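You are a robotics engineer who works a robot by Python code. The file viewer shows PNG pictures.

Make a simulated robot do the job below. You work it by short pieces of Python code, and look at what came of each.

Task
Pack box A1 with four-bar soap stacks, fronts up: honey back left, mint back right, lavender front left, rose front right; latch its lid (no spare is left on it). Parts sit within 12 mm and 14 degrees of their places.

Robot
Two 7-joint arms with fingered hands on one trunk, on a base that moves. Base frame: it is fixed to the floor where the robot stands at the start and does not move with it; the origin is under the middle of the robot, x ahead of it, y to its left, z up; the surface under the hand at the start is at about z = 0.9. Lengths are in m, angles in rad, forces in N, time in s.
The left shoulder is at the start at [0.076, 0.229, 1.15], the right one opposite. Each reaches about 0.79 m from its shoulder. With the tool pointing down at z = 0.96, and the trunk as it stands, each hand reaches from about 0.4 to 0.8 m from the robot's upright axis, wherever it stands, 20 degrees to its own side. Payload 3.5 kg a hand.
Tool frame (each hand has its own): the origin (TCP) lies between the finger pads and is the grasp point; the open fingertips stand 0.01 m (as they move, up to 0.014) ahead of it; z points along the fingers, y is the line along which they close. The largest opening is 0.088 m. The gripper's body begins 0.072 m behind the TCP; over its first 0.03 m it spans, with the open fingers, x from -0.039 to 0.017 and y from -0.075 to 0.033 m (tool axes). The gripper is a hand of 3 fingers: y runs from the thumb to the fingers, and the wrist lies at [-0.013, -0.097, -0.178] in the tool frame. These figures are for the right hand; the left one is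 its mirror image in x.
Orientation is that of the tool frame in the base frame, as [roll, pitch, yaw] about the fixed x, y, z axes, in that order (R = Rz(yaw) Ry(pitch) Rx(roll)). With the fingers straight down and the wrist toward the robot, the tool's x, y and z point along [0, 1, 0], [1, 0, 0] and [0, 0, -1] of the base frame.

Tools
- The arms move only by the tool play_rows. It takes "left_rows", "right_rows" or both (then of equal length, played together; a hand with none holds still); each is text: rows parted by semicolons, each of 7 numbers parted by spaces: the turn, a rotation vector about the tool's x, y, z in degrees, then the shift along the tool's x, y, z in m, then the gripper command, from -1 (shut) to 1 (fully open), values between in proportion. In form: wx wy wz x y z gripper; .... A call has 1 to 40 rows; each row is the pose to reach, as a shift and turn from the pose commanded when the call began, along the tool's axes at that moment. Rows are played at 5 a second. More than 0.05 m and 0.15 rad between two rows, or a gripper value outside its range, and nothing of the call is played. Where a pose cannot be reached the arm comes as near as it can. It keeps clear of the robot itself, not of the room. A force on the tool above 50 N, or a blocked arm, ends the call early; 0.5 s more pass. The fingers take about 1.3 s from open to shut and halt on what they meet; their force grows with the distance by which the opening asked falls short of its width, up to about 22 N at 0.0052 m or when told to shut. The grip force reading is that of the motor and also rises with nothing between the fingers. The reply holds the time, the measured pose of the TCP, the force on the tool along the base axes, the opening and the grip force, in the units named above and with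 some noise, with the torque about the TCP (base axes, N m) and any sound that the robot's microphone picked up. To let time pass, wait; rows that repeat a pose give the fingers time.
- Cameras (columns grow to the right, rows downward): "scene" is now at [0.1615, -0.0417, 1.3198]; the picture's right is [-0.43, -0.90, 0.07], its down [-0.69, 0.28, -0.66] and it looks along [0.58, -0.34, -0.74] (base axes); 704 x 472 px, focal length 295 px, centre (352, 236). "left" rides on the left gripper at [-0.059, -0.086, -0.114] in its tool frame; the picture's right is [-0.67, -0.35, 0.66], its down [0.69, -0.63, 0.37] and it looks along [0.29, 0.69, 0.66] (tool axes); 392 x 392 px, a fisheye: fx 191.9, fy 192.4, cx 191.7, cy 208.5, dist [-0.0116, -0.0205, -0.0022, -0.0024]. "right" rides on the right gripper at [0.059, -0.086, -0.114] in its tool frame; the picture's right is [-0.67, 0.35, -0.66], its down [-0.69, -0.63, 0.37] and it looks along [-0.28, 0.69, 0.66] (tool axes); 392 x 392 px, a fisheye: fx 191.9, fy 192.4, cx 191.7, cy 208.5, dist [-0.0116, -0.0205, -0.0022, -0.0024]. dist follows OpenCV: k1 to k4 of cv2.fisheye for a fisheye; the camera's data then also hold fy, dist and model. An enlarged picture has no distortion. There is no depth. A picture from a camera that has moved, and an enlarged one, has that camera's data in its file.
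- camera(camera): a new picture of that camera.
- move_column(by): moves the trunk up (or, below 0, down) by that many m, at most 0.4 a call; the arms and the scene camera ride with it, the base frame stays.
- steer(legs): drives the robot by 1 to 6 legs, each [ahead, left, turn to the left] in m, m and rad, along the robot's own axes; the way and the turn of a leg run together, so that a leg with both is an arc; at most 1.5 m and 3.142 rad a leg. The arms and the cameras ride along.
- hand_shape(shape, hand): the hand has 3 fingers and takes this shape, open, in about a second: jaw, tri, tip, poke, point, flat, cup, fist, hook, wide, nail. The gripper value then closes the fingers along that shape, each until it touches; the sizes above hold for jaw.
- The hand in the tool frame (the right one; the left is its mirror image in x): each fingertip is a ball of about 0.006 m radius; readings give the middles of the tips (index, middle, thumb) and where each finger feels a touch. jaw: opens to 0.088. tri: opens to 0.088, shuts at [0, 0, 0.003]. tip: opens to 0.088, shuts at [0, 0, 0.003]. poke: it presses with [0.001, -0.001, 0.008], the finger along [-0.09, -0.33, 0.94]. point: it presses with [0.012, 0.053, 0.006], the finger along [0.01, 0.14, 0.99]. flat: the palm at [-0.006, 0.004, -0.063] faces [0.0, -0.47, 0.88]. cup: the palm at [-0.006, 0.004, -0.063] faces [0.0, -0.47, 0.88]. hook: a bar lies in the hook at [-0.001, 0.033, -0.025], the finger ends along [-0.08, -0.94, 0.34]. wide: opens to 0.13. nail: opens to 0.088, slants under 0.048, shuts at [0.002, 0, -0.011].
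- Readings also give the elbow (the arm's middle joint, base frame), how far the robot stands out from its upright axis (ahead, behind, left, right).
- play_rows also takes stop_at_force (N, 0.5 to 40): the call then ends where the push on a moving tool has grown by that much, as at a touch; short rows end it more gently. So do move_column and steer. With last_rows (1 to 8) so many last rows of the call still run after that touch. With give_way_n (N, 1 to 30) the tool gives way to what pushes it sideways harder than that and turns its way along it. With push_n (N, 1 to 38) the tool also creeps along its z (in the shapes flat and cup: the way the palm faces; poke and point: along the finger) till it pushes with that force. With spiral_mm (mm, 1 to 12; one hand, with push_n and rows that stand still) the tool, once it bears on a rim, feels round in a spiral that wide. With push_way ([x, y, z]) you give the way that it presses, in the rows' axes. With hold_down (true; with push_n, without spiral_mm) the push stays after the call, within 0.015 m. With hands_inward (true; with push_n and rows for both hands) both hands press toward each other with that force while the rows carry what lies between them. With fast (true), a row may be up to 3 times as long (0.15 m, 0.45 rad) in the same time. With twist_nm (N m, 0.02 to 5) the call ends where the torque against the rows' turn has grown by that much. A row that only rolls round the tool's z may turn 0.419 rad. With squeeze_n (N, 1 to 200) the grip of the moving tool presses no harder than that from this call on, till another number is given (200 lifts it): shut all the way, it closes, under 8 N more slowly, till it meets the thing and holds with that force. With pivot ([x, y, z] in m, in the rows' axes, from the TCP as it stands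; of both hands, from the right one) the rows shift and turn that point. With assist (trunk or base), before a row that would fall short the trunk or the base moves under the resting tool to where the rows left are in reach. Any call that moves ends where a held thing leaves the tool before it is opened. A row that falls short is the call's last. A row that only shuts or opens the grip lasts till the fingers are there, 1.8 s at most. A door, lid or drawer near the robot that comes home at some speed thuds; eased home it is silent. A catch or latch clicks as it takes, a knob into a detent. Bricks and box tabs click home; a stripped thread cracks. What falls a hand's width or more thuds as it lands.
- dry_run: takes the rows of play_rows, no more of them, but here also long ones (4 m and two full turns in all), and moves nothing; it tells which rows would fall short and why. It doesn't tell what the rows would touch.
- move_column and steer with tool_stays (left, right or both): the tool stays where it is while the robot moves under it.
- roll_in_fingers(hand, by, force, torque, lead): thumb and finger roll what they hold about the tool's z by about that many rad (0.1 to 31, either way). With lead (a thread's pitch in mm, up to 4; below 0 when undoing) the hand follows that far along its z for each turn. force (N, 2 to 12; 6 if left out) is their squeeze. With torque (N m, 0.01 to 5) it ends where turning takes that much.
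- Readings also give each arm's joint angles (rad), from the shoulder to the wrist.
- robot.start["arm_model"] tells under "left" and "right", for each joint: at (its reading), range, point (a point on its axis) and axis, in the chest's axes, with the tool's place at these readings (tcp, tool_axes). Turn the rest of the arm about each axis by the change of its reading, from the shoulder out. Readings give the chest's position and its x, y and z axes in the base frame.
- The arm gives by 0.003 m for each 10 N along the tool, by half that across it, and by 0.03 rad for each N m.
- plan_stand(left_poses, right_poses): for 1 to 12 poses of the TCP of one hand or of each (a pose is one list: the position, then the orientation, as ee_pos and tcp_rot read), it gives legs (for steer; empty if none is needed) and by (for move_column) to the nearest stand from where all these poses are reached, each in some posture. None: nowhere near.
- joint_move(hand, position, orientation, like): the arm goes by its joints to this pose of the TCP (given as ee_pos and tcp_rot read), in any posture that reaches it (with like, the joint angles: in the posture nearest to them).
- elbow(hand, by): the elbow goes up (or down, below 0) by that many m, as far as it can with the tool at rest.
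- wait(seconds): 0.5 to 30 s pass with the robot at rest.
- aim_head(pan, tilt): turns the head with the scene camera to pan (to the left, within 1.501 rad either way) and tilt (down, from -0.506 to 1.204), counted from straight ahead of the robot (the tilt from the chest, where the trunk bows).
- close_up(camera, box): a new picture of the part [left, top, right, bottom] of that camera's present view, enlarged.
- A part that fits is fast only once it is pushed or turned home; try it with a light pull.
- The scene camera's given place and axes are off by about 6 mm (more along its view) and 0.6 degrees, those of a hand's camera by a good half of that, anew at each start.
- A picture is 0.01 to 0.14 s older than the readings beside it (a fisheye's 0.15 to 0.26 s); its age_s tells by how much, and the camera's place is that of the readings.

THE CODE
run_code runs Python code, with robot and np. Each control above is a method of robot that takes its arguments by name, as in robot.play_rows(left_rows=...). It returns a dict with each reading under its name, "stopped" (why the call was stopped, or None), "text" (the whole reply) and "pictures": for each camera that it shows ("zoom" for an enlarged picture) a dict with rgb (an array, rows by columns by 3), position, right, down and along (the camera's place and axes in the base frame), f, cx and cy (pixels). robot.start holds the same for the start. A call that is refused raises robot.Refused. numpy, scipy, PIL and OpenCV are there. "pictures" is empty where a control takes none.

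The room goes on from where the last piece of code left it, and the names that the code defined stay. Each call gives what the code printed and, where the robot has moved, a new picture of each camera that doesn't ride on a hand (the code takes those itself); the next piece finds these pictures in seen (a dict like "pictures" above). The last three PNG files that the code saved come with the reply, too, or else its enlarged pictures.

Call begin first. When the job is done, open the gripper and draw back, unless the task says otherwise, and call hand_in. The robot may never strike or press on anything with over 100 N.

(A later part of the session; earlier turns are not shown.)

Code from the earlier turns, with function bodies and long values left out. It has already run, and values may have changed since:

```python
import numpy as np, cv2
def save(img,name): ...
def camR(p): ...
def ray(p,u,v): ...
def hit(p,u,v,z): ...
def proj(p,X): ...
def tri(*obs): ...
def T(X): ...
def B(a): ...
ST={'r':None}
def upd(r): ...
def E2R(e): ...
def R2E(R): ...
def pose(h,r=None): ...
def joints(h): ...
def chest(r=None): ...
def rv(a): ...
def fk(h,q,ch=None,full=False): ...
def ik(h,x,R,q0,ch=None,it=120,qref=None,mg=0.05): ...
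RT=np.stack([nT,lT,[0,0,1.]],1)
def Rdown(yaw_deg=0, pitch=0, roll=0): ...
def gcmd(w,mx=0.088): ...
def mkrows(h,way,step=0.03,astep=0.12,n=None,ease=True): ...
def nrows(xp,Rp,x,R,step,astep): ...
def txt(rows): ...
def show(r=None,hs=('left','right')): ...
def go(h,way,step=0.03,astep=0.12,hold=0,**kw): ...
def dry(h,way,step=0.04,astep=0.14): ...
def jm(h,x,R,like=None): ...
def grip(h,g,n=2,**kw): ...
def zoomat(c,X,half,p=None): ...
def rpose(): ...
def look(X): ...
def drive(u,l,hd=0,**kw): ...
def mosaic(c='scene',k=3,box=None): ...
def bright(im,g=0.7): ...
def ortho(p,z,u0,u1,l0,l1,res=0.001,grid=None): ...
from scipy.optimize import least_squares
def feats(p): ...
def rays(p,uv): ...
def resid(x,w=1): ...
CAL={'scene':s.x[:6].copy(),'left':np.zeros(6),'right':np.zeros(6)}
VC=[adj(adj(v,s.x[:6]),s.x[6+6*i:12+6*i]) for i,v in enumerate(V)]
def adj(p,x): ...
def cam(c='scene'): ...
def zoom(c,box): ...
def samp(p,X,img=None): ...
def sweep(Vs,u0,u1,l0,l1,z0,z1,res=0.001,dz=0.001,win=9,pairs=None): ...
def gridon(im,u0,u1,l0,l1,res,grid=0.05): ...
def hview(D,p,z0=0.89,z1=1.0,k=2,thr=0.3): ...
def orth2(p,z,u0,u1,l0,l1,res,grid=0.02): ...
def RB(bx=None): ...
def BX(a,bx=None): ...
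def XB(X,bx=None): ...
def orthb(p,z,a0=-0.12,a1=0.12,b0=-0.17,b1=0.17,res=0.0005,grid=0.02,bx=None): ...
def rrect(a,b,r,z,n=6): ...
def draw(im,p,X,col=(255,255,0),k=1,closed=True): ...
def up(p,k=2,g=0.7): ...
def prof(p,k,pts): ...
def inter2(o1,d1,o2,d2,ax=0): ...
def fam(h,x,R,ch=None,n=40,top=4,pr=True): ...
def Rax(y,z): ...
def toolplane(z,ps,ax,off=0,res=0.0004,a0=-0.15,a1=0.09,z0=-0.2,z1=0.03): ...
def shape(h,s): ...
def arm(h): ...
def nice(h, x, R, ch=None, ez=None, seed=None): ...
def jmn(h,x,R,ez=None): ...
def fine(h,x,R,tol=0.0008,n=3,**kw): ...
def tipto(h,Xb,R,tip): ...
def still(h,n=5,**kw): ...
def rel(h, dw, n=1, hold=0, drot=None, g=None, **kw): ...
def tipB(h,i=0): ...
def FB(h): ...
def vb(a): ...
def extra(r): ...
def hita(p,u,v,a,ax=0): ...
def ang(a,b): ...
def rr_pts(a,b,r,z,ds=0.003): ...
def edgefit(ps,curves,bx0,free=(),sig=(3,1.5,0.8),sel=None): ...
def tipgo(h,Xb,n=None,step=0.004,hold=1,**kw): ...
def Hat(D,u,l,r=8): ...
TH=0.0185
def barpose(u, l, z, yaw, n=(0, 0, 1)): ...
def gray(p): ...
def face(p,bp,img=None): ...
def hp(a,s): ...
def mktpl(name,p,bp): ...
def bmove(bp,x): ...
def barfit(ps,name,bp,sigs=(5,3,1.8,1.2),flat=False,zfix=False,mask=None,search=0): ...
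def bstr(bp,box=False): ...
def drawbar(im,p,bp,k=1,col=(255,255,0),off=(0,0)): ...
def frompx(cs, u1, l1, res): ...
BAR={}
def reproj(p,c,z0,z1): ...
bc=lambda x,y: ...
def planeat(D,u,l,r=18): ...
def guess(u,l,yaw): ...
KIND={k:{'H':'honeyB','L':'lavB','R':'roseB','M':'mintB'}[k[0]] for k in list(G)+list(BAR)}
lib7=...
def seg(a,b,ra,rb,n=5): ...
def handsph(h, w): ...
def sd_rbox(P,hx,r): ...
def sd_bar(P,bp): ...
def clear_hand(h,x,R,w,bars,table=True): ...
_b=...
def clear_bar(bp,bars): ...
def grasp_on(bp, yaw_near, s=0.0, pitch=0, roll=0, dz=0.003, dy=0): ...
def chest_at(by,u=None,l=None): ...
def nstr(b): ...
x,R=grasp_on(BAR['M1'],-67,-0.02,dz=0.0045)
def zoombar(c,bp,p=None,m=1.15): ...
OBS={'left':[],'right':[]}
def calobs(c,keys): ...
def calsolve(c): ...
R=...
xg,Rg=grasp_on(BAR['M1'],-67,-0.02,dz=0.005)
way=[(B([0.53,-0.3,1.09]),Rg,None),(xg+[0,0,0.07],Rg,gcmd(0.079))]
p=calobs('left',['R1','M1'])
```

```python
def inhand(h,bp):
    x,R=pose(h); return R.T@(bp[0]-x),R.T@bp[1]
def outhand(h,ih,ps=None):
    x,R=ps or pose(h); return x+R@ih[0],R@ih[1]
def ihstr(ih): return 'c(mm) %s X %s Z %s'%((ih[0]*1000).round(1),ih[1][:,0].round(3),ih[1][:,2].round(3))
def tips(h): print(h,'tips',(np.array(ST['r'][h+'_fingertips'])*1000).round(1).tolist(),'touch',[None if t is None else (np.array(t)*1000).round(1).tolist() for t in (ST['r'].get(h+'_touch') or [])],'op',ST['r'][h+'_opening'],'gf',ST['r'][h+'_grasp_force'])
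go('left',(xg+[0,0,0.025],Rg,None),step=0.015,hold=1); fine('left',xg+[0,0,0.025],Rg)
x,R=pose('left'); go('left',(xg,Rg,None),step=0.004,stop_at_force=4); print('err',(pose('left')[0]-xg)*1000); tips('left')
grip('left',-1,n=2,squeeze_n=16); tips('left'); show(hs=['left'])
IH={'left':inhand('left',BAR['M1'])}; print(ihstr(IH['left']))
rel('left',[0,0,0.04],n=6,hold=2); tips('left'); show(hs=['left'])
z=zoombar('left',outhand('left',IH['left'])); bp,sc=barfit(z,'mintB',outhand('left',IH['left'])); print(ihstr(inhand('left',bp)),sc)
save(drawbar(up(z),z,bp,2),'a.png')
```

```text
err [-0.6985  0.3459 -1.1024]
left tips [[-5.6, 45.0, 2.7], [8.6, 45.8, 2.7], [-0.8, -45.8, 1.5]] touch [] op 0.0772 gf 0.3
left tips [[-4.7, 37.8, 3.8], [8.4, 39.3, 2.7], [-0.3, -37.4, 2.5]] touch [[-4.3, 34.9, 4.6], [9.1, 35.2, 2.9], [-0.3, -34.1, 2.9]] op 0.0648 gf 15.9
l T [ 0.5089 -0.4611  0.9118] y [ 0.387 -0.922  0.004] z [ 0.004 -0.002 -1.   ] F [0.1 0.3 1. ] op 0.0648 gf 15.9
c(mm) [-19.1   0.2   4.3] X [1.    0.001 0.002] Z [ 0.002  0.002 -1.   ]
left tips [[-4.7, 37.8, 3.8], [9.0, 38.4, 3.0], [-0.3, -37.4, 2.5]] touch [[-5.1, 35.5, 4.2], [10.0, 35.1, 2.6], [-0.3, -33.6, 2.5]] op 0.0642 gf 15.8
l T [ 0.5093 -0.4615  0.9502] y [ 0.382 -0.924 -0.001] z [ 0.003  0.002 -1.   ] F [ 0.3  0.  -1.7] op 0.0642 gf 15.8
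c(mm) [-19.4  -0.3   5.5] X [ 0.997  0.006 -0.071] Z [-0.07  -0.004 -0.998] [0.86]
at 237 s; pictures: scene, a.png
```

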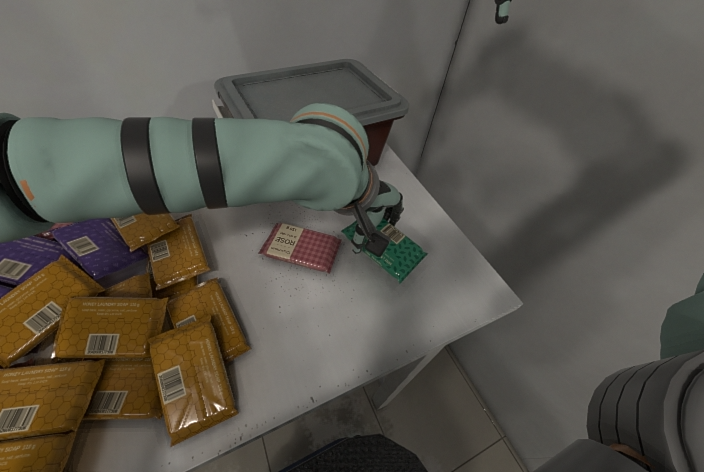

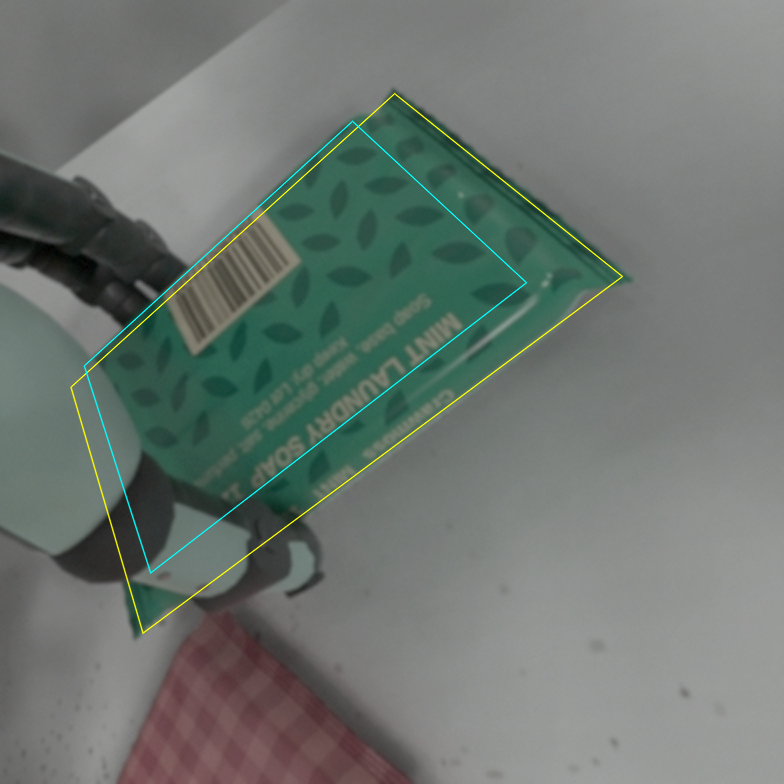

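```python
IH['left']=inhand('left',bp)
HB=B([0.60,-0.25,1.21]); RHL=Rax([1,0,0],[0,-1,0]); RHR=Rax([1,0,0],[0,1,0])
xl=HB-RHL@IH['left'][0]
way=[(B([0.52,-0.40,1.08]),None,None),(xl,RHL,None)]
print(dry('left',way)[:200]); go('left',way,hold=2); arm('left')
way=[(HB+B([0,-0.12,0.016]),RHR,gcmd(0.082))]
print(dry('right',way)[:200]); go('right',way,hold=2); arm('right'); show()
z=zoombar('left',outhand('left',IH['left'])); bp,sc=barfit(z,'mintB',outhand('left',IH['left'])); IH['left']=inhand('left',bp); print(ihstr(IH['left']),sc); tips('left')
look(HB)
rr=cam('right'); save(up(rr),'a.png')
```

```text
every row is in reach
left fingertips at the last pose, as now bent (base frame): [[0.493, -0.476, 1.195], [0.494, -0.475, 1.181], [0.424, -0.446, 1.19]]
left q [ 1.18  0.98 -0.59  2.16  0.95 -0.67  2.46] elbow [0.411 0.182 1.06 ] wrist [ 0.502 -0.064  1.179]
every row is in reach
right fingertips at the last pose, as now bent (base frame): [[0.455, -0.589, 1.232], [0.457, -0.587, 1.218], [0.363, -0.551, 1.227]]
right q [ 1.43  1.62 -0.96  2.15  2.   -0.08  1.47] elbow [ 0.3   -0.753  1.187] wrist [ 0.497 -0.544  1.215]
l T [ 0.6012 -0.2426  1.191 ] y [ 1.    -0.002 -0.003] z [-0.002 -1.     0.005] F [-0.7 -0.5 -1.4] op 0.0618 gf 16.2
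r T [ 0.5982 -0.3686  1.2253] y [ 1.    -0.002 -0.003] z [0.002 1.    0.001] F [ 0.7  0.3 -0.8] op 0.0815 gf 0.1
c(mm) [-18.8  -0.9   7.1] X [ 0.999  0.007 -0.041] Z [-0.041 -0.002 -0.999] [0.84]
left tips [[-5.0, 38.1, 2.6], [9.0, 39.4, 3.4], [0.2, -38.2, 2.5]] touch [[-5.3, 34.6, 3.0], [9.5, 34.9, 2.8], [0.7, -33.9, 2.9]] op 0.0618 gf 16.2
at 247 s; pictures: scene, a.png
```

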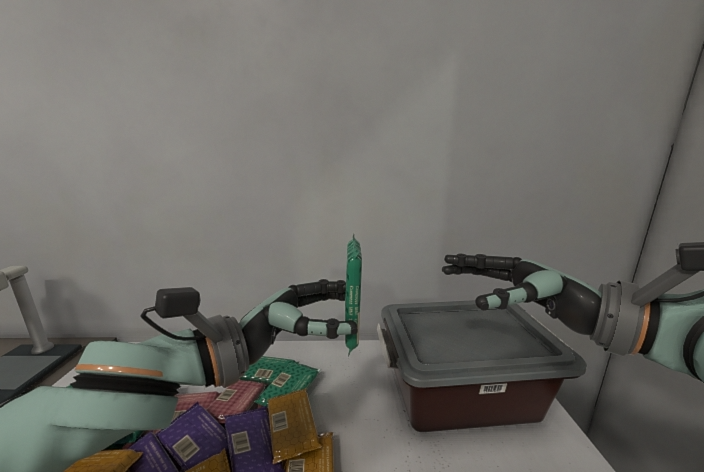

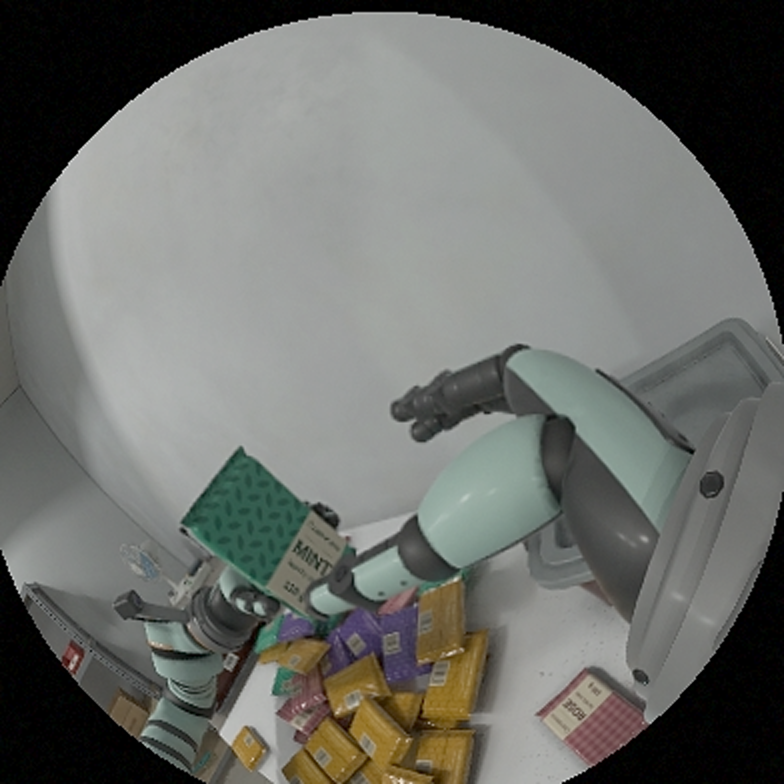

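```python
def flipbar(bp): return bp[0],bp[1]@np.diag([-1,1,-1.])
bl=outhand('left',IH['left']); bf_=flipbar(bl)
xr,Rr=grasp_on(bf_,0,-0.017,dz=0.0015)
print(T(xr),RT.T@Rr, dry('right',[(xr-Rr[:,2]*0.03,Rr,None),(xr,Rr,None)],step=0.01)[:200])
go('right',(xr-Rr[:,2]*0.03,Rr,None),hold=1); fine('right',xr-Rr[:,2]*0.03,Rr)
zf=zoombar('right',bf_); im=np.hstack([bright(face(zf,bf_)),bright(face(zf,(bf_[0],bf_[1]@np.diag([-1,-1,1.]))))]); 
go('right',(xr,Rr,None),step=0.004,stop_at_force=3); print('err',(pose('right')[0]-xr)*1000); arm('right')
p=cam(); z=zoomat('scene',HB,100,p); save(up(z),'a.png'); save(cv2.resize(im,None,fx=2,fy=2),'b.png'); save(drawbar(up(zf),zf,bf_,2),'c.png')
```

```text
[ 0.6003 -0.2518  1.2268] [[-0.0048  1.      0.0006]
 [-0.0357 -0.0008  0.9994]
 [ 0.9994  0.0048  0.0357]] every row is in reach
right fingertips at the last pose, as now bent (base frame): [[0.501, -0.48, 1.234], [0.501, -0.478, 1.22], [0.413, -0.444, 1.228]]
err [0.0044 1.0861 0.0345]
right q [ 2.37  1.28 -1.98  2.17  2.42  0.51  0.98] elbow [ 0.361 -0.664  1.296] wrist [ 0.499 -0.428  1.21 ]
at 253 s; pictures: scene, a.png, b.png, c.png
```

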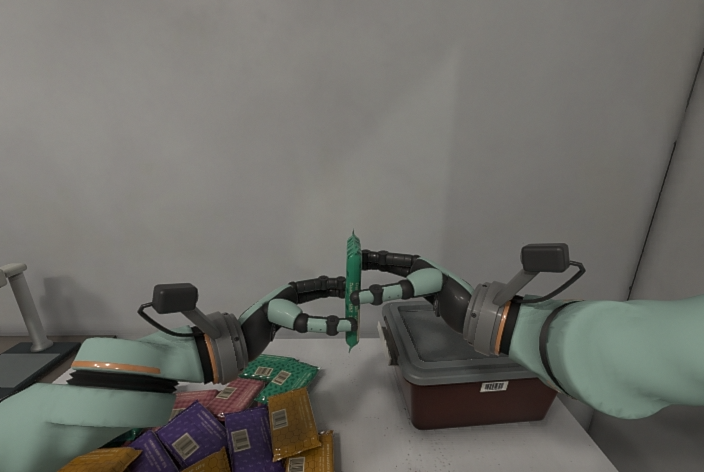

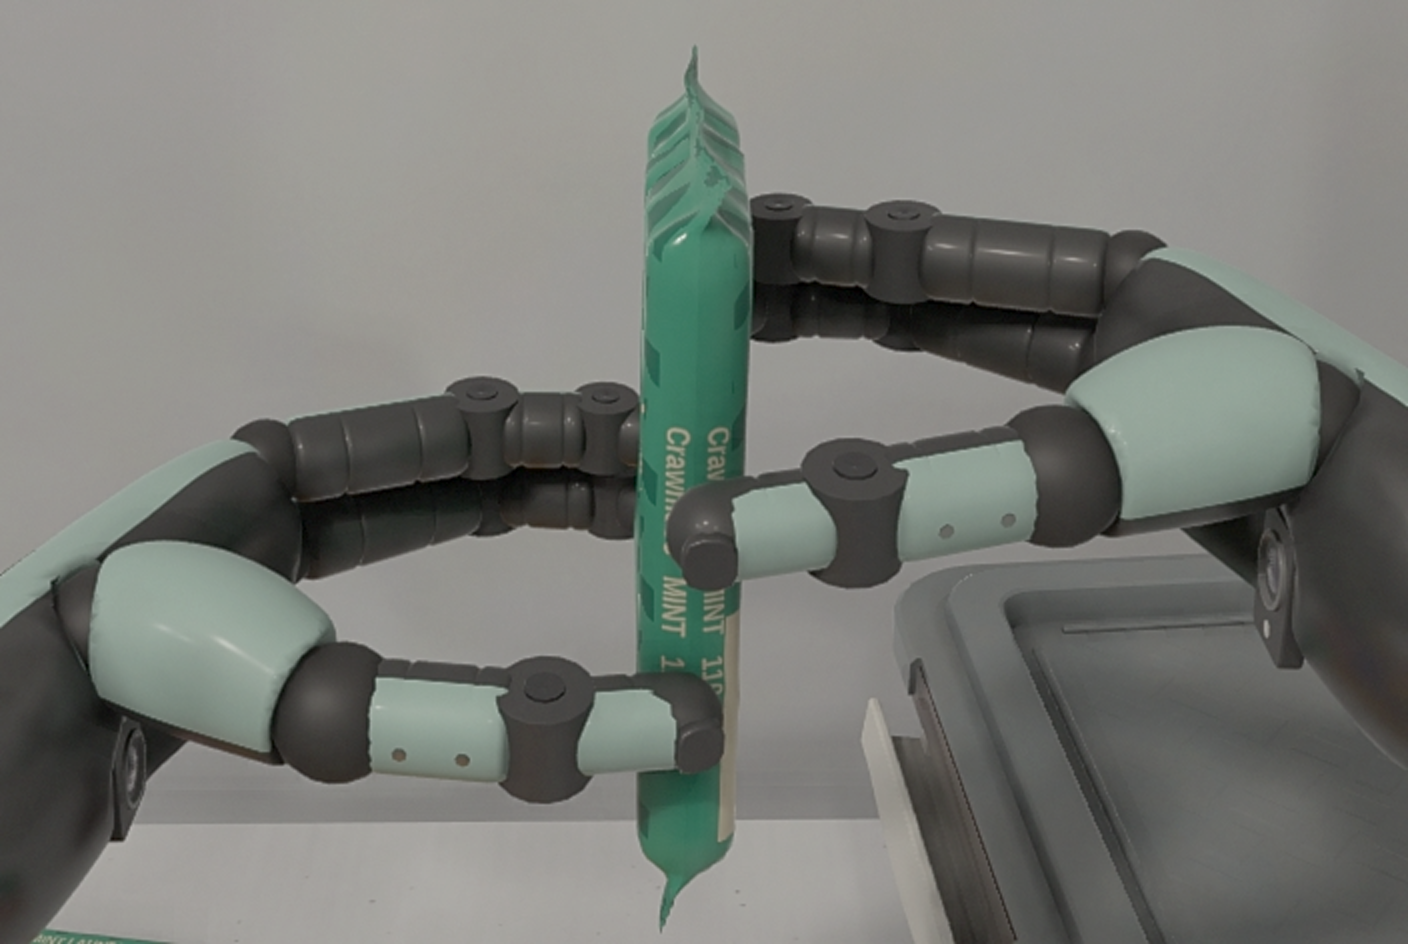

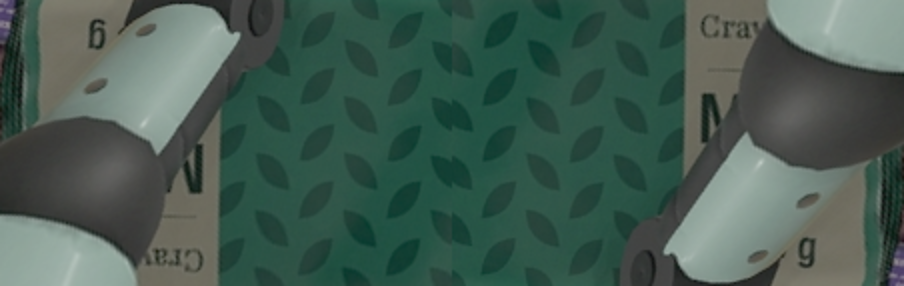

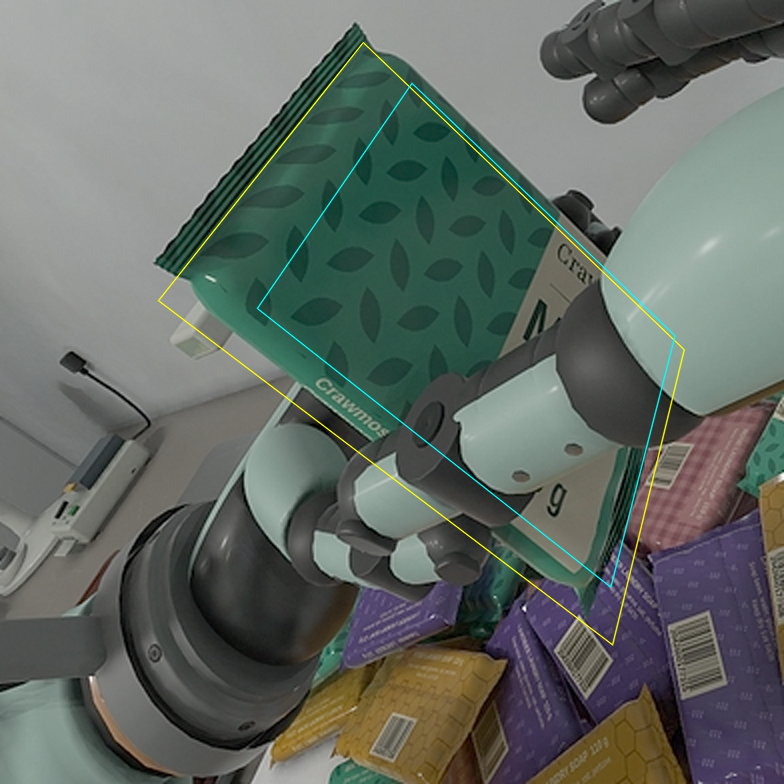

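```python
rel('right',Rr[:,2]*0.002,n=1,hold=1)
grip('right',-1,n=2,squeeze_n=18); tips('right'); show()
grip('left',gcmd(0.084),n=2); tips('right'); show()
rel('left',-pose('left')[1][:,2]*0.06,n=4,hold=1)
p=cam(); z=zoomat('scene',HB,100,p); save(up(z),'a.png')
```

```text
right tips [[5.2, 38.7, 3.7], [-8.2, 39.9, 3.8], [-0.6, -36.0, 3.1]] touch [[4.6, 36.1, 1.9], [-8.8, 35.9, 3.1], [0.3, -32.6, 0.8]] op 0.0623 gf 17.9
l T [ 0.6013 -0.2431  1.1905] y [ 1.    -0.002 -0.003] z [-0.002 -1.     0.005] F [-1.5 -0.1 -0.5] op 0.0637 gf 16.1
r T [ 0.5998 -0.2494  1.2259] y [ 1.    -0.001  0.002] z [0.001 0.999 0.038] F [2.  1.2 0.5] op 0.0623 gf 17.9
right tips [[4.9, 38.3, 3.1], [-9.7, 38.2, 2.9], [-0.6, -36.0, 3.1]] touch [[4.3, 35.8, 1.6], [-9.2, 35.7, 2.2], [-0.1, -32.9, 1.2]] op 0.062 gf 18.0
l T [ 0.6014 -0.2454  1.1898] y [ 1.    -0.    -0.003] z [-0.    -1.     0.005] F [-0.   0.5 -0.1] op 0.0802 gf 0.0
r T [ 0.5997 -0.2496  1.2257] y [ 1.    -0.001  0.002] z [0.001 0.999 0.038] F [-0.1 -0.   0.1] op 0.062 gf 18.0
at 258 s; pictures: scene, a.png
```

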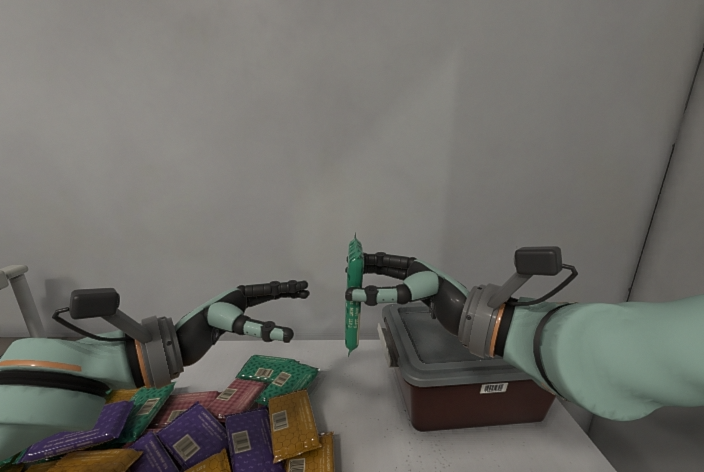

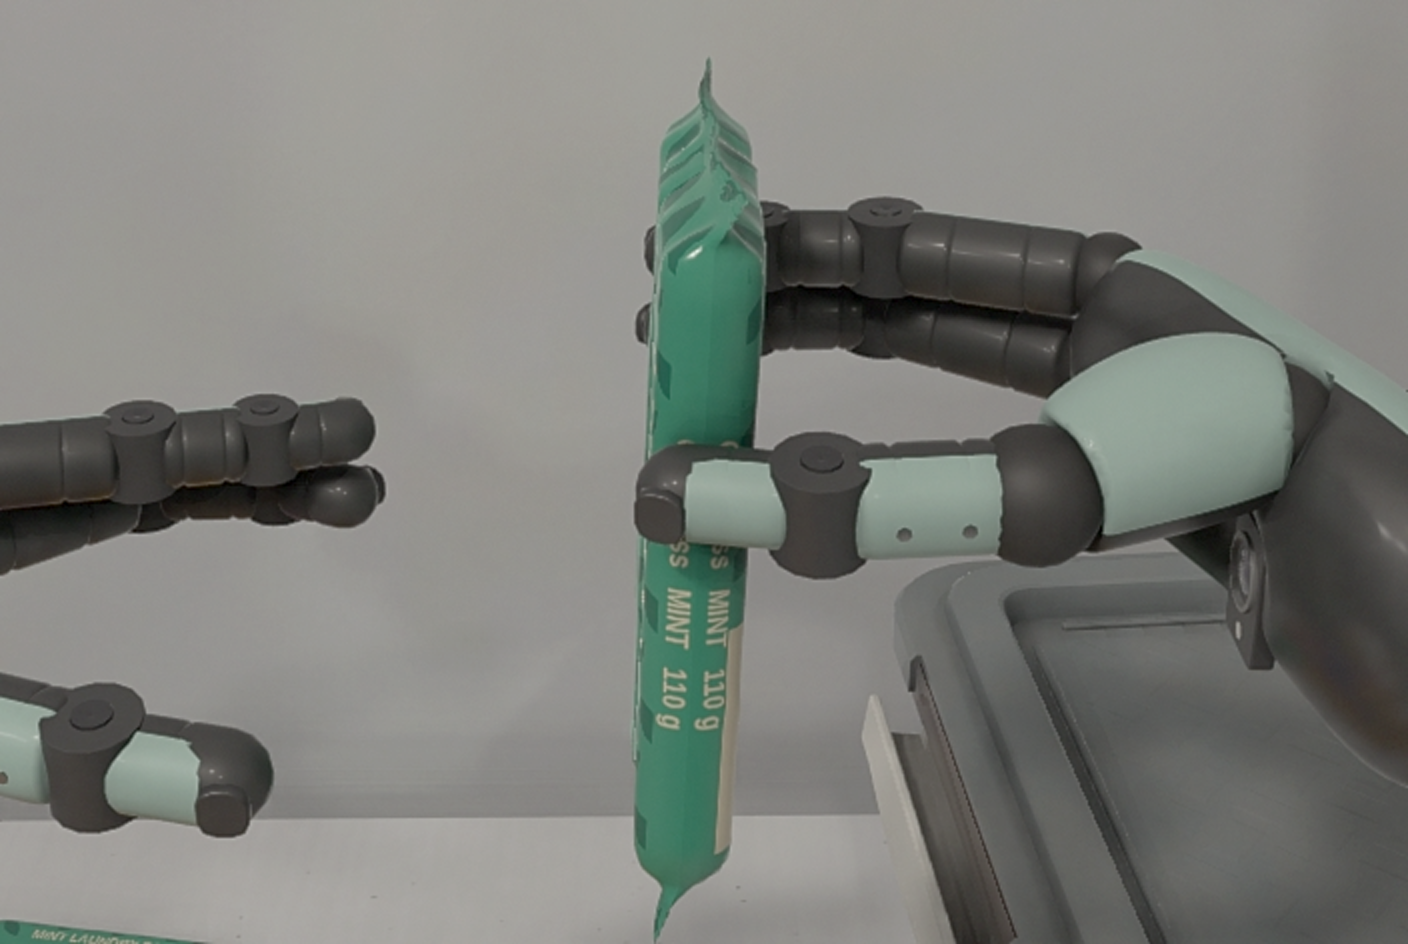

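```python
go('left',(B([0.58,0.02,1.2]),Rdown(-30),None),hold=1); arm('left')
way=[(B([0.6,-0.40,1.17]),Rdown(10,20),None)]
print(dry('right',way)[:300]); go('right',way,hold=2); arm('right'); tips('right')
z=zoom('right',[60,120,330,390]); save(up(z),'a.png'); look(B([0.55,-0.4,0.95]))
```

```text
left q [ 1.74  1.52 -0.78  1.78  2.41 -1.83  0.86] elbow [0.329 0.239 1.22 ] wrist [0.501 0.079 1.383]
every row is in reach
right fingertips at the last pose, as now bent (base frame): [[0.438, -0.604, 1.17], [0.435, -0.618, 1.165], [0.363, -0.593, 1.168]]
right q [ 2.64  1.41 -2.03  1.92  2.3  -1.02  1.13] elbow [ 0.305 -0.685  1.323] wrist [ 0.515 -0.485  1.338]
right tips [[4.9, 38.3, 3.1], [-9.7, 38.2, 2.9], [1.2, -36.2, 2.4]] touch [[4.7, 35.6, 1.6], [-8.7, 36.5, 3.2], [0.9, -32.9, 2.0]] op 0.062 gf 17.9
at 266 s; pictures: scene, a.png
```

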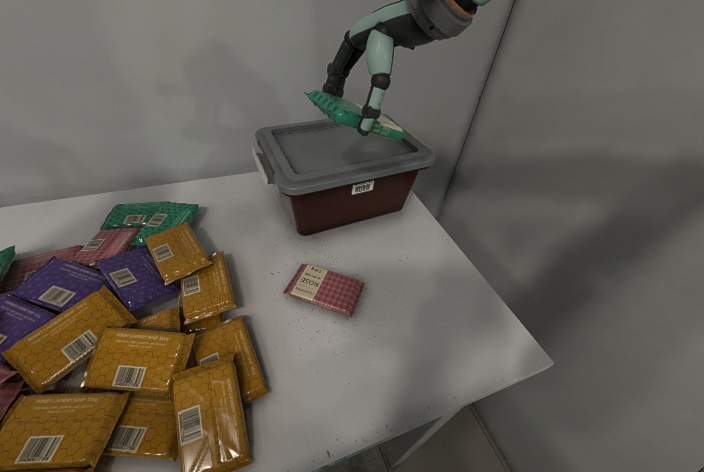

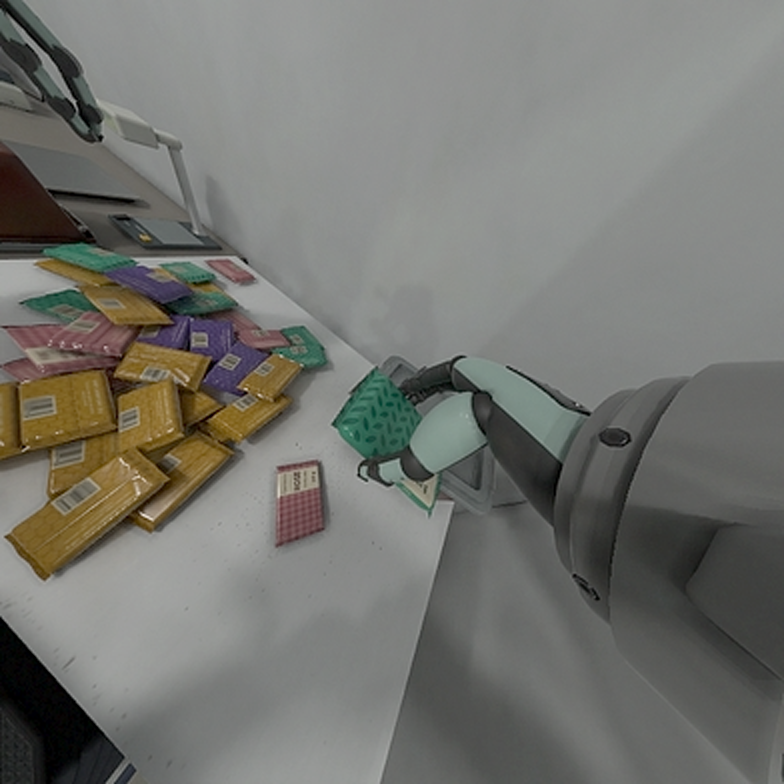

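```python
CAMP={'right':np.array([0.059,-0.086,-0.114]),'left':np.array([-0.059,-0.086,-0.114])}
HE={'right':[],'left':[]}
def heobs(c,k):
    p=cam(c); z=zoombar(c,BAR[k],p); bp,sc=barfit(z,KIND[k],BAR[k],search=0.006); print(c,k,sc,(T(bp[0])-T(BAR[k][0])).round(4))
    if sc[0]>0.8:
        Pc=np.array([[sx*.04,sy*.025,TH/2] for sx in (-1,1) for sy in (-1,1)])
        d=(Pc@bp[1].T+bp[0]-p['position'])@camR(p); d/=np.linalg.norm(d,axis=1,keepdims=True); HE[c].append((p['raw'],k,Pc,d))
def hepose(c,k,R,dist=0.25):
    d=np.array([0.2 if c=='right' else -0.2,0.4,0.9]); d/=np.linalg.norm(d)
    return BAR[k][0]-R@(CAMP[c]+d*dist)
for ang_ in [(10,25,0),(20,-20,10),(40,0,35),(70,20,30),(30,35,-15),(20,-10,-20)]:
    R=Rdown(*ang_); x=hepose('right','R1',R,0.28)
    x[2]=max(x[2],1.10 if T(x)[0]>0.57 else 1.0)
    d=dry('right',(x,R,None)); print(ang_,T(x),d[:40].replace('\n',' '))
    if d.startswith('every') and T(x)[0]>0.42: go('right',(x,R,None),hold=3); arm('right'); heobs('right','R1')
```

```text
(10, 25, 0) [ 0.5599 -0.5247  1.    ] every row is in reach right fingertips a
right q [ 2.25  1.87 -2.15  2.17  2.01 -0.66  0.72] elbow [ 0.229 -0.764  1.221] wrist [ 0.476 -0.624  1.158]
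right R1 [0.98] [0.0008 0.0026 0.0011]
(20, -20, 10) [ 0.5762 -0.418   1.1   ] every row is in reach right fingertips a
right q [ 2.6   1.17 -2.01  2.05  2.08 -1.44  1.26] elbow [ 0.344 -0.629  1.344] wrist [ 0.494 -0.388  1.287]
right R1 [0.99] [0.0009 0.0013 0.0011]
(40, 0, 35) [ 0.6747 -0.4118  1.1   ] every row is in reach right fingertips a
right q [ 2.22  0.79 -1.85  0.99  2.82 -1.9   0.48] elbow [ 0.448 -0.539  1.28 ] wrist [ 0.7   -0.404  1.304]
right R1 [0.98] [-0.0024  0.0003  0.0022]
(70, 20, 30) [ 0.7161 -0.3696  1.1   ] right hand would fall short: row 3, 4, 5
(30, 35, -15) [ 0.5879 -0.5347  1.1   ] every row is in reach right fingertips a
right q [ 1.74  1.87 -1.48  1.9   2.83 -0.84  0.04] elbow [ 0.236 -0.767  1.217] wrist [ 0.511 -0.68   1.217]
right R1 [0.99] [-0.0015  0.0014  0.0012]
(20, -10, -20) [ 0.5219 -0.4718  1.0453] right hand would fall short: row 6 (row
at 278 s; pictures: scene, 451_zoom.png, 456_zoom.png, 462_zoom.png
```

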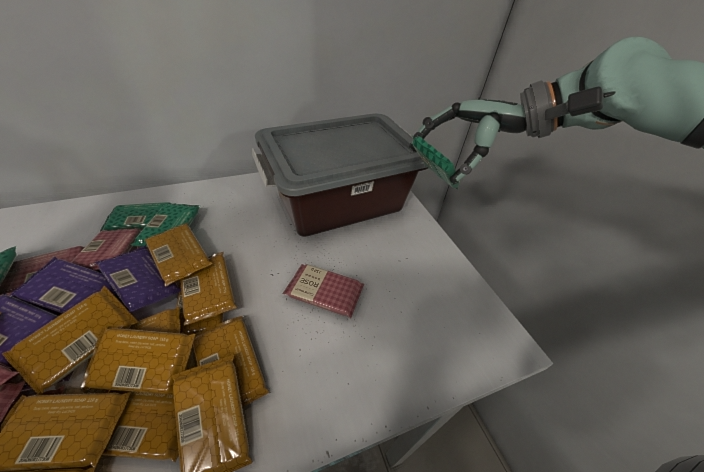

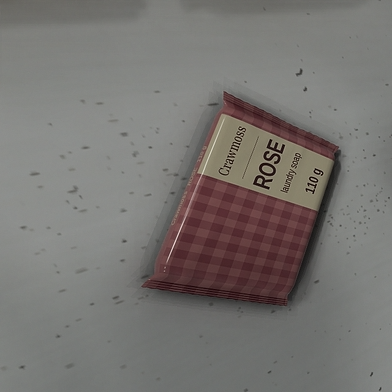

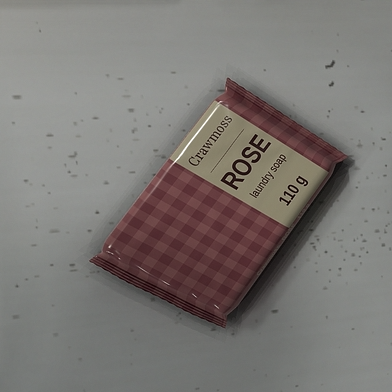

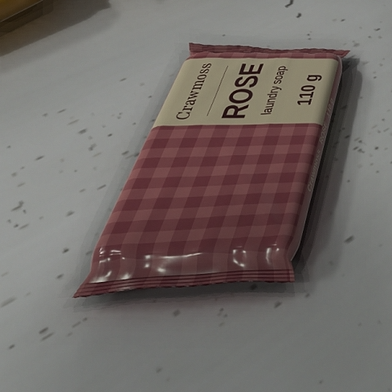

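```python
go('right',(B([0.60,-0.60,1.16]),Rdown(5),None),hold=1)
def f(x):
    o=[]
    for ci,c in enumerate(('right','left')):
        xo=x[6*ci:6*ci+6]
        L=[(raw,X,d) for raw,X,d in OBS[c]]+[(raw,Pc@BAR[k][1].T+BAR[k][0],d) for raw,k,Pc,d in HE[c]]
        for raw,X,d in L:
            q=adj(raw,xo); m=X.mean(0); X=m+(X-m)*(1+x[15])+x[12:15]; e=(X-q['position'])@camR(q); n=np.linalg.norm(e,axis=1,keepdims=True); o.append(((e/n-d)*n).ravel()/0.0005)
    return np.r_[np.concatenate(o),x/np.array(([.004]*3+[.007]*3)*2+[.005]*3+[.01])]
s2=least_squares(f,np.zeros(16),x_scale=0.001,loss='soft_l1'); print(s2.x[:6],s2.x[6:12],T(s2.x[12:15]),s2.x[15],np.sqrt((s2.fun[:-16]**2).mean())*.5)
print(np.sqrt(np.diag(np.linalg.inv(s2.jac.T@s2.jac)))[12:])
# feel the table
go('left',[(B([0.55,-0.30,1.1]),Rdown(-55),-0.9),(B([0.46,-0.40,1.0]),Rdown(-55),None),(B([0.46,-0.40,0.935]),None,None)],hold=2); arm('left')
rel('left',[0,0,-0.035],n=24,stop_at_force=2.5); x,R=pose('left'); tips('left'); print(T(np.array(ST['r']['left_fingertips'])@R.T+x)); show(hs=['left'])
p=cam(); z=zoomat('scene',x,40,p); im=up(z)
for t in np.array(ST['r']['left_fingertips'])@R.T+x:
    u,v=proj(z,t)*2; cv2.circle(im,(int(u),int(v)),int(2*z['f']*0.006/((t-z['position'])@z['along'])),(255,255,0),1)
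save(im[200:750,400:1000],'a.png')
rel('left',[0,0,0.05],n=3)
```

```text
[-0.0049 -0.0022  0.002   0.0012  0.0096 -0.0029] [ 0.0007  0.0014  0.0008 -0.0031  0.0011 -0.0033] [0.0012 0.0006 0.0024] 0.0015992536328398887 0.4446871850112038
[0.0003 0.0002 0.0004 0.0015]
left q [ 1.71  0.38 -1.28  2.    1.4  -1.48  1.52] elbow [ 0.49  -0.032  1.114] wrist [ 0.409 -0.306  1.112]
STOPPED: stopped in row 18 (left hand): the force on the tool changed by as much as was asked; the commanded pose now l
left tips [[-5.5, 7.9, 3.9], [8.6, 7.7, 3.0], [0.4, -8.6, 1.7]] touch [] op 0.0036 gf 0.0
[[ 0.4597 -0.4068  0.9063]
 [ 0.4711 -0.3986  0.9072]
 [ 0.4551 -0.3899  0.9085]]
l T [ 0.4597 -0.3972  0.9102] y [ 0.572 -0.82  -0.003] z [ 0.003  0.005 -1.   ] F [-0.4  0.3 -0.1] op 0.0036 gf 0.0
at 290 s; pictures: scene, a.png
```

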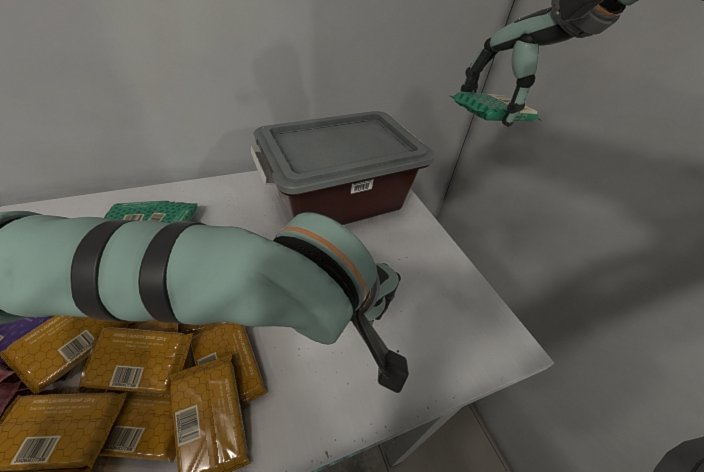

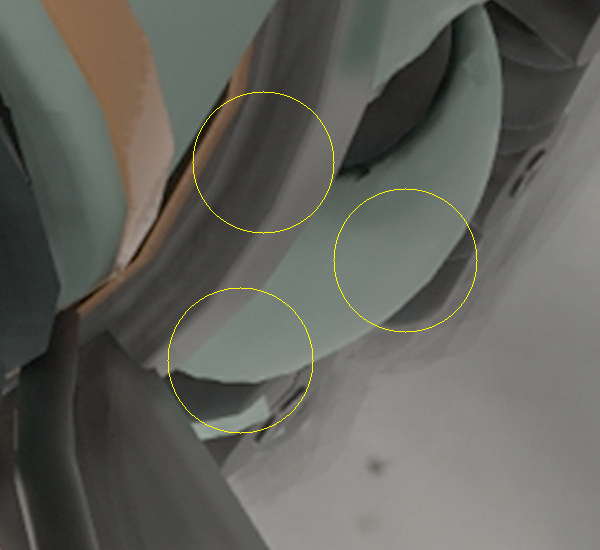

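```python
CAL['right']=s2.x[:6].copy(); CAL['left']=s2.x[6:12].copy()
xg,Rg=grasp_on(BAR['R1'],-40,0.0,dz=0.0035)
way=[(B([0.5,-0.38,1.0]),None,gcmd(0.079)),(xg+[0,0,0.06],Rg,None)]
print(dry('left',way+[(xg,Rg,None)])[:100]); go('left',way,hold=3); arm('left')
def tipview(c,half=55):
    x,R=pose(c); p=cam(c); z=zoomat(c,x,half,p); im=up(z)
    for t in np.array(ST['r'][c+'_fingertips'])@R.T+x:
        u,v=proj(z,t)*2; cv2.circle(im,(int(u),int(v)),int(2*z['f']*0.006/((t-z['position'])@z['along'])),(255,255,0),1)
    return im,z
a,_=tipview('left',80); b,zr=tipview('right',80); save(np.hstack([a,b]),'a.png')
z=zoombar('left',BAR['R1']); bp,sc=barfit(z,'roseF',BAR['R1']); print(bstr(bp),sc,bstr(BAR['R1']))
```

```text
every row is in reach
left fingertips at the last pose, as now bent (base frame): [[0.371, -0.556, 0
left q [ 1.76  0.51 -1.24  1.84  1.5  -1.48  1.51] elbow [0.489 0.003 1.141] wrist [ 0.485 -0.284  1.148]
c [ 0.5569 -0.3586  0.9095] yaw 49.8 n [-0.006 -0.002  1.   ] [0.79] c [ 0.5568 -0.361   0.9074] yaw 49.8 n [-0.001  0.     1.   ]
at 291 s; pictures: scene, a.png
```

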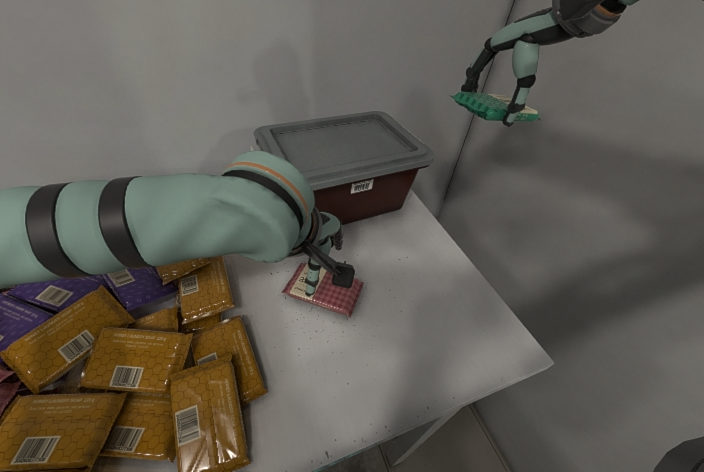

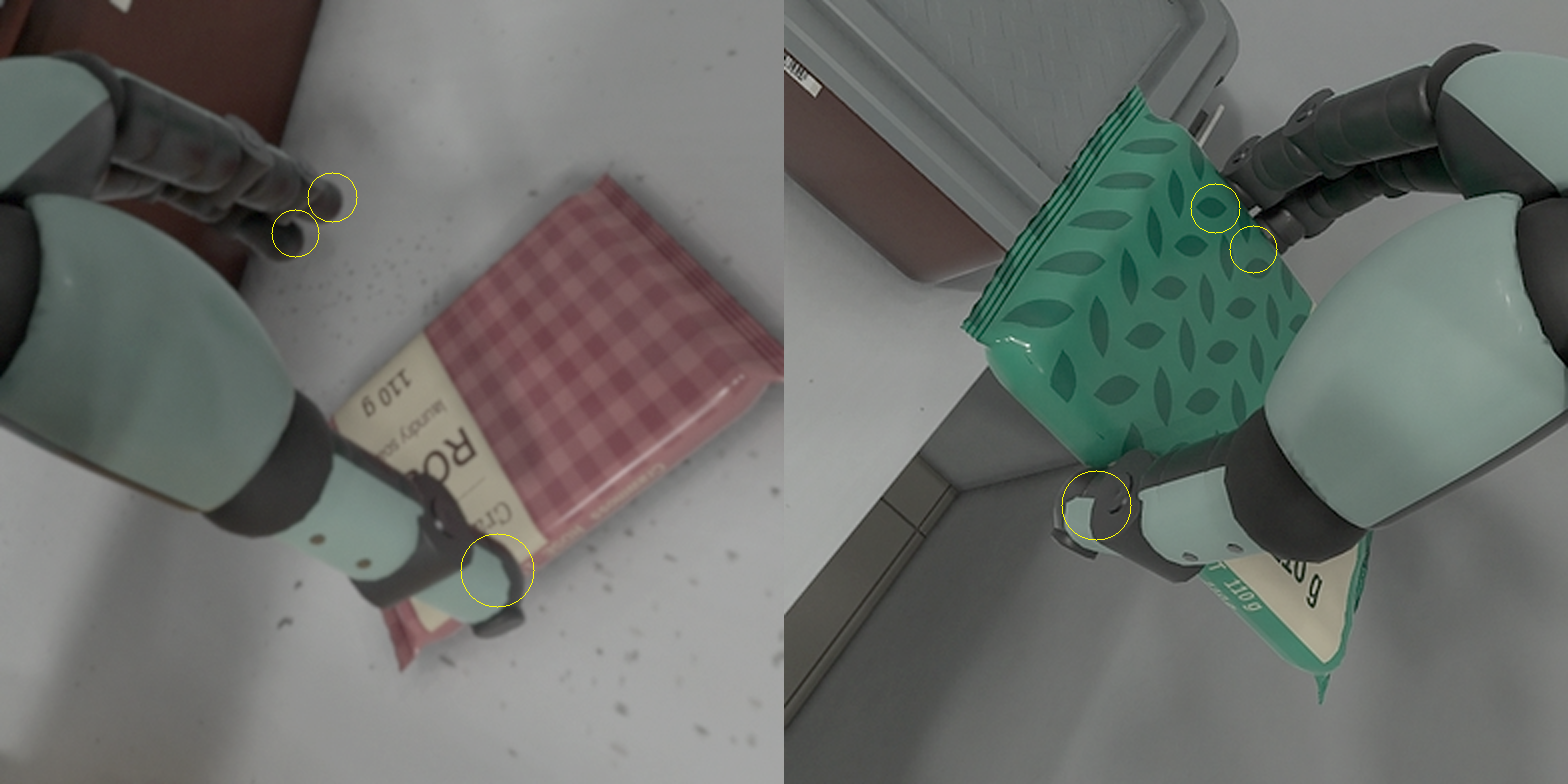

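```python
lib8=r'''
def pick(h,bp,xg,Rg,sq=16,pre=0.025,lift=None):
    up_=-Rg[:,2]
    go(h,(xg+up_*pre,Rg,None),step=0.015,hold=1); fine(h,xg+up_*pre,Rg)
    r=go(h,(xg,Rg,None),step=0.004,stop_at_force=3); e=Rg.T@(pose(h)[0]-xg)*1000; print('err (tool)',e.round(1))
    if r['stopped'] and e[2]<-2.5: print('BLOCKED'); tips(h); return False
    grip(h,-1,n=2,squeeze_n=sq); tips(h)
    IH[h]=inhand(h,bp)
    return 0.058<ST['r'][h+'_opening']<0.069
def toolfor(h,bp):
    R=bp[1]@IH[h][1].T; return bp[0]-R@IH[h][0],R
def setdown(h,bp,pre=0.02,w=0.079,over=0.004):
    x,R=toolfor(h,bp)
    go(h,(x+[0,0,pre],R,None),step=0.015,hold=1); fine(h,x+[0,0,pre],R)
    r=go(h,(x-[0,0,over],R,None),step=0.003,stop_at_force=2.5); print('stop err',((pose(h)[0]-x)@RT*1000).round(1))
    grip(h,gcmd(w),n=2)
'''
open('lib8.py','w').write(lib8); exec(lib8)
ok=pick('left',BAR['R1'],xg+[0,0,0.0005],Rg); print(ok)
if ok:
    tgt=barpose(0.598,-0.325,0.9085,85); x,R=toolfor('left',tgt)
    print(dry('left',[(x+[0,0,0.03],R,None),(x,R,None)])[:120])
    rel('left',[0,0,0.03],n=4)
    setdown('left',tgt); rel('left',[0,0,0.06],n=4)
    go('left',(B([0.55,-0.1,1.12]),Rdown(-30),None),hold=1)
    z=zoombar('scene',tgt); BAR['R1'],sc=barfit(z,'roseF',tgt,search=0.008); print(bstr(BAR['R1']),sc); save(drawbar(bright(z['rgb']).copy(),z,BAR['R1']),'a.png')
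```

```text
err (tool) [2.7 1.3 0.4]
left tips [[-5.4, 39.3, 3.5], [8.1, 39.1, 4.0], [-0.1, -37.5, 2.8]] touch [[-4.8, 34.2, 4.3], [8.9, 34.8, 3.5], [-0.4, -34.7, 2.7]] op 0.0697 gf 15.8
False
at 297 s; pictures: scene
```

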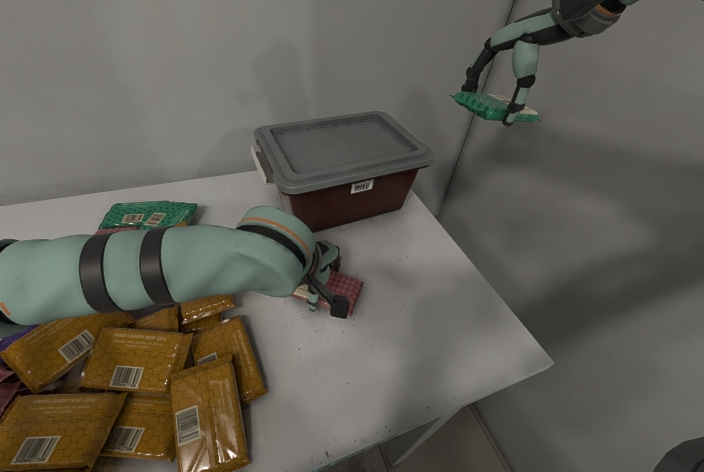

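```python
def held(h):
    t=np.array(ST['r'][h+'_fingertips']); w=(t[0,1]+t[1,1])/2-t[2,1]; tc=ST['r'].get(h+'_touch') or []
    return 0.070<w<0.081 and sum(a is not None for a in tc)>=2 and ST['r'][h+'_grasp_force']>5
lib8=lib8.replace("return 0.058<ST['r'][h+'_opening']<0.069","return held(h)"); exec(lib8)
tgt=barpose(0.598,-0.325,0.9085,85); x,R=toolfor('left',tgt)
print(dry('left',[(x+[0,0,0.03],R,None),(x,R,None)])[:60])
rel('left',[0,0,0.03],n=4); print(held('left'))
setdown('left',tgt); rel('left',[0,0,0.06],n=4)
go('left',(B([0.55,-0.1,1.12]),Rdown(-30),None),hold=1)
z=zoombar('scene',tgt); BAR['R1'],sc=barfit(z,'roseF',tgt,search=0.008); print(bstr(BAR['R1']),sc); save(drawbar(bright(z['rgb']).copy(),z,BAR['R1']),'a.png')
```

```text
every row is in reach
left fingertips at the last pose, as n
True
STOPPED: stopped in row 8 (left hand): the force on the tool changed by as much as was asked; the commanded pose now li
stop err [ 0.4  1.5 -0.8]
c [ 0.5969 -0.3237  0.908 ] yaw 84.9 n [-0.001  0.     1.   ] [1.0]
at 309 s; pictures: scene, a.png
```

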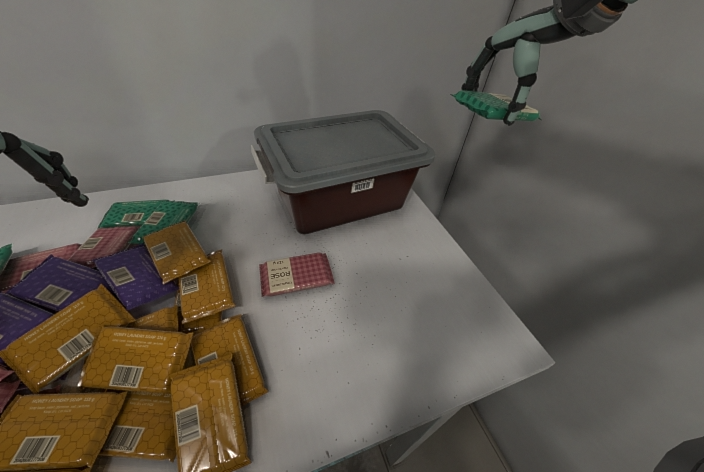

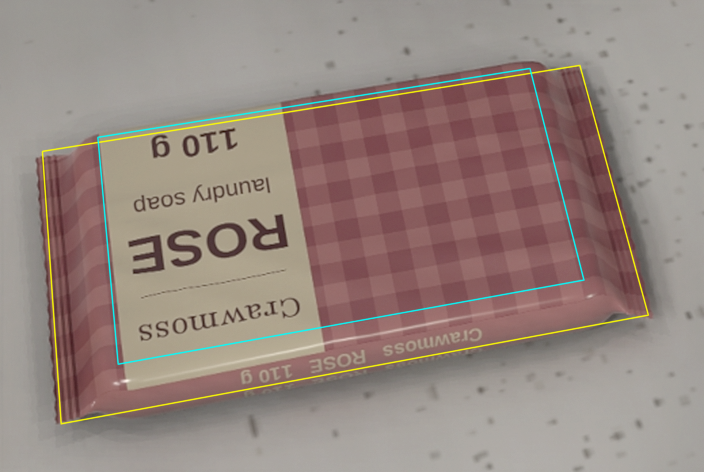

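```python
def flipbar(bp): return bp[0],bp[1]@np.diag([1,-1,-1.])
IH['right']=(np.array([-0.017,0.001,0.001]),np.array([[-1,0,0],[0,1,0],[0,0,-1.]]))
tgt=(BAR['R1'][0]+[0,0,0.016],BAR['R1'][1]@np.diag([-1,-1,1.])); x,R=toolfor('right',tgt)
way=[(B([0.58,-0.42,1.08]),R,None),(x+[0,0,0.05],R,None)]
print(dry('right',way+[(x,R,None)])[:60]); go('right',way,hold=1); arm('right')
go('right',(x+[0,0,0.012],R,None),step=0.008,hold=1); fine('right',x+[0,0,0.012],R)
zh=zoombar('scene',outhand('right',IH['right']),m=1.3); psh=pose('right'); tips('right')
grip('right',gcmd(0.072),n=2); tips('right')
rel('right',[0,0,0.06],n=4); go('right',(B([0.58,-0.55,1.12]),Rdown(5),None),hold=1)
z=zoombar('scene',tgt,m=1.3); save(np.hstack([drawbar(bright(zh['rgb']).copy(),zh,outhand('right',IH['right'],psh)),drawbar(bright(z['rgb']).copy(),z,tgt)]),'a.png')
save(orth2(z,0.924,0.54,0.66,-0.405,-0.245,0.0002,0.02),'b.png')
```

```text
every row is in reach
right fingertips at the last pose, as 
right q [ 2.03  0.9  -1.63  2.08  1.63 -1.6   2.28] elbow [ 0.451 -0.586  1.238] wrist [ 0.495 -0.308  1.152]
right tips [[3.9, 38.1, 2.8], [-8.7, 38.8, 3.0], [-0.1, -36.7, 3.4]] touch [[5.1, 36.1, 2.1], [-8.9, 36.1, 3.1], [0.0, -33.4, 1.6]] op 0.0604 gf 17.5
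right tips [[5.5, 42.2, 3.8], [-9.0, 41.4, 4.3], [0.2, -43.0, 1.8]] touch [] op 0.071 gf 0.0
at 322 s; pictures: scene, a.png, b.png
```

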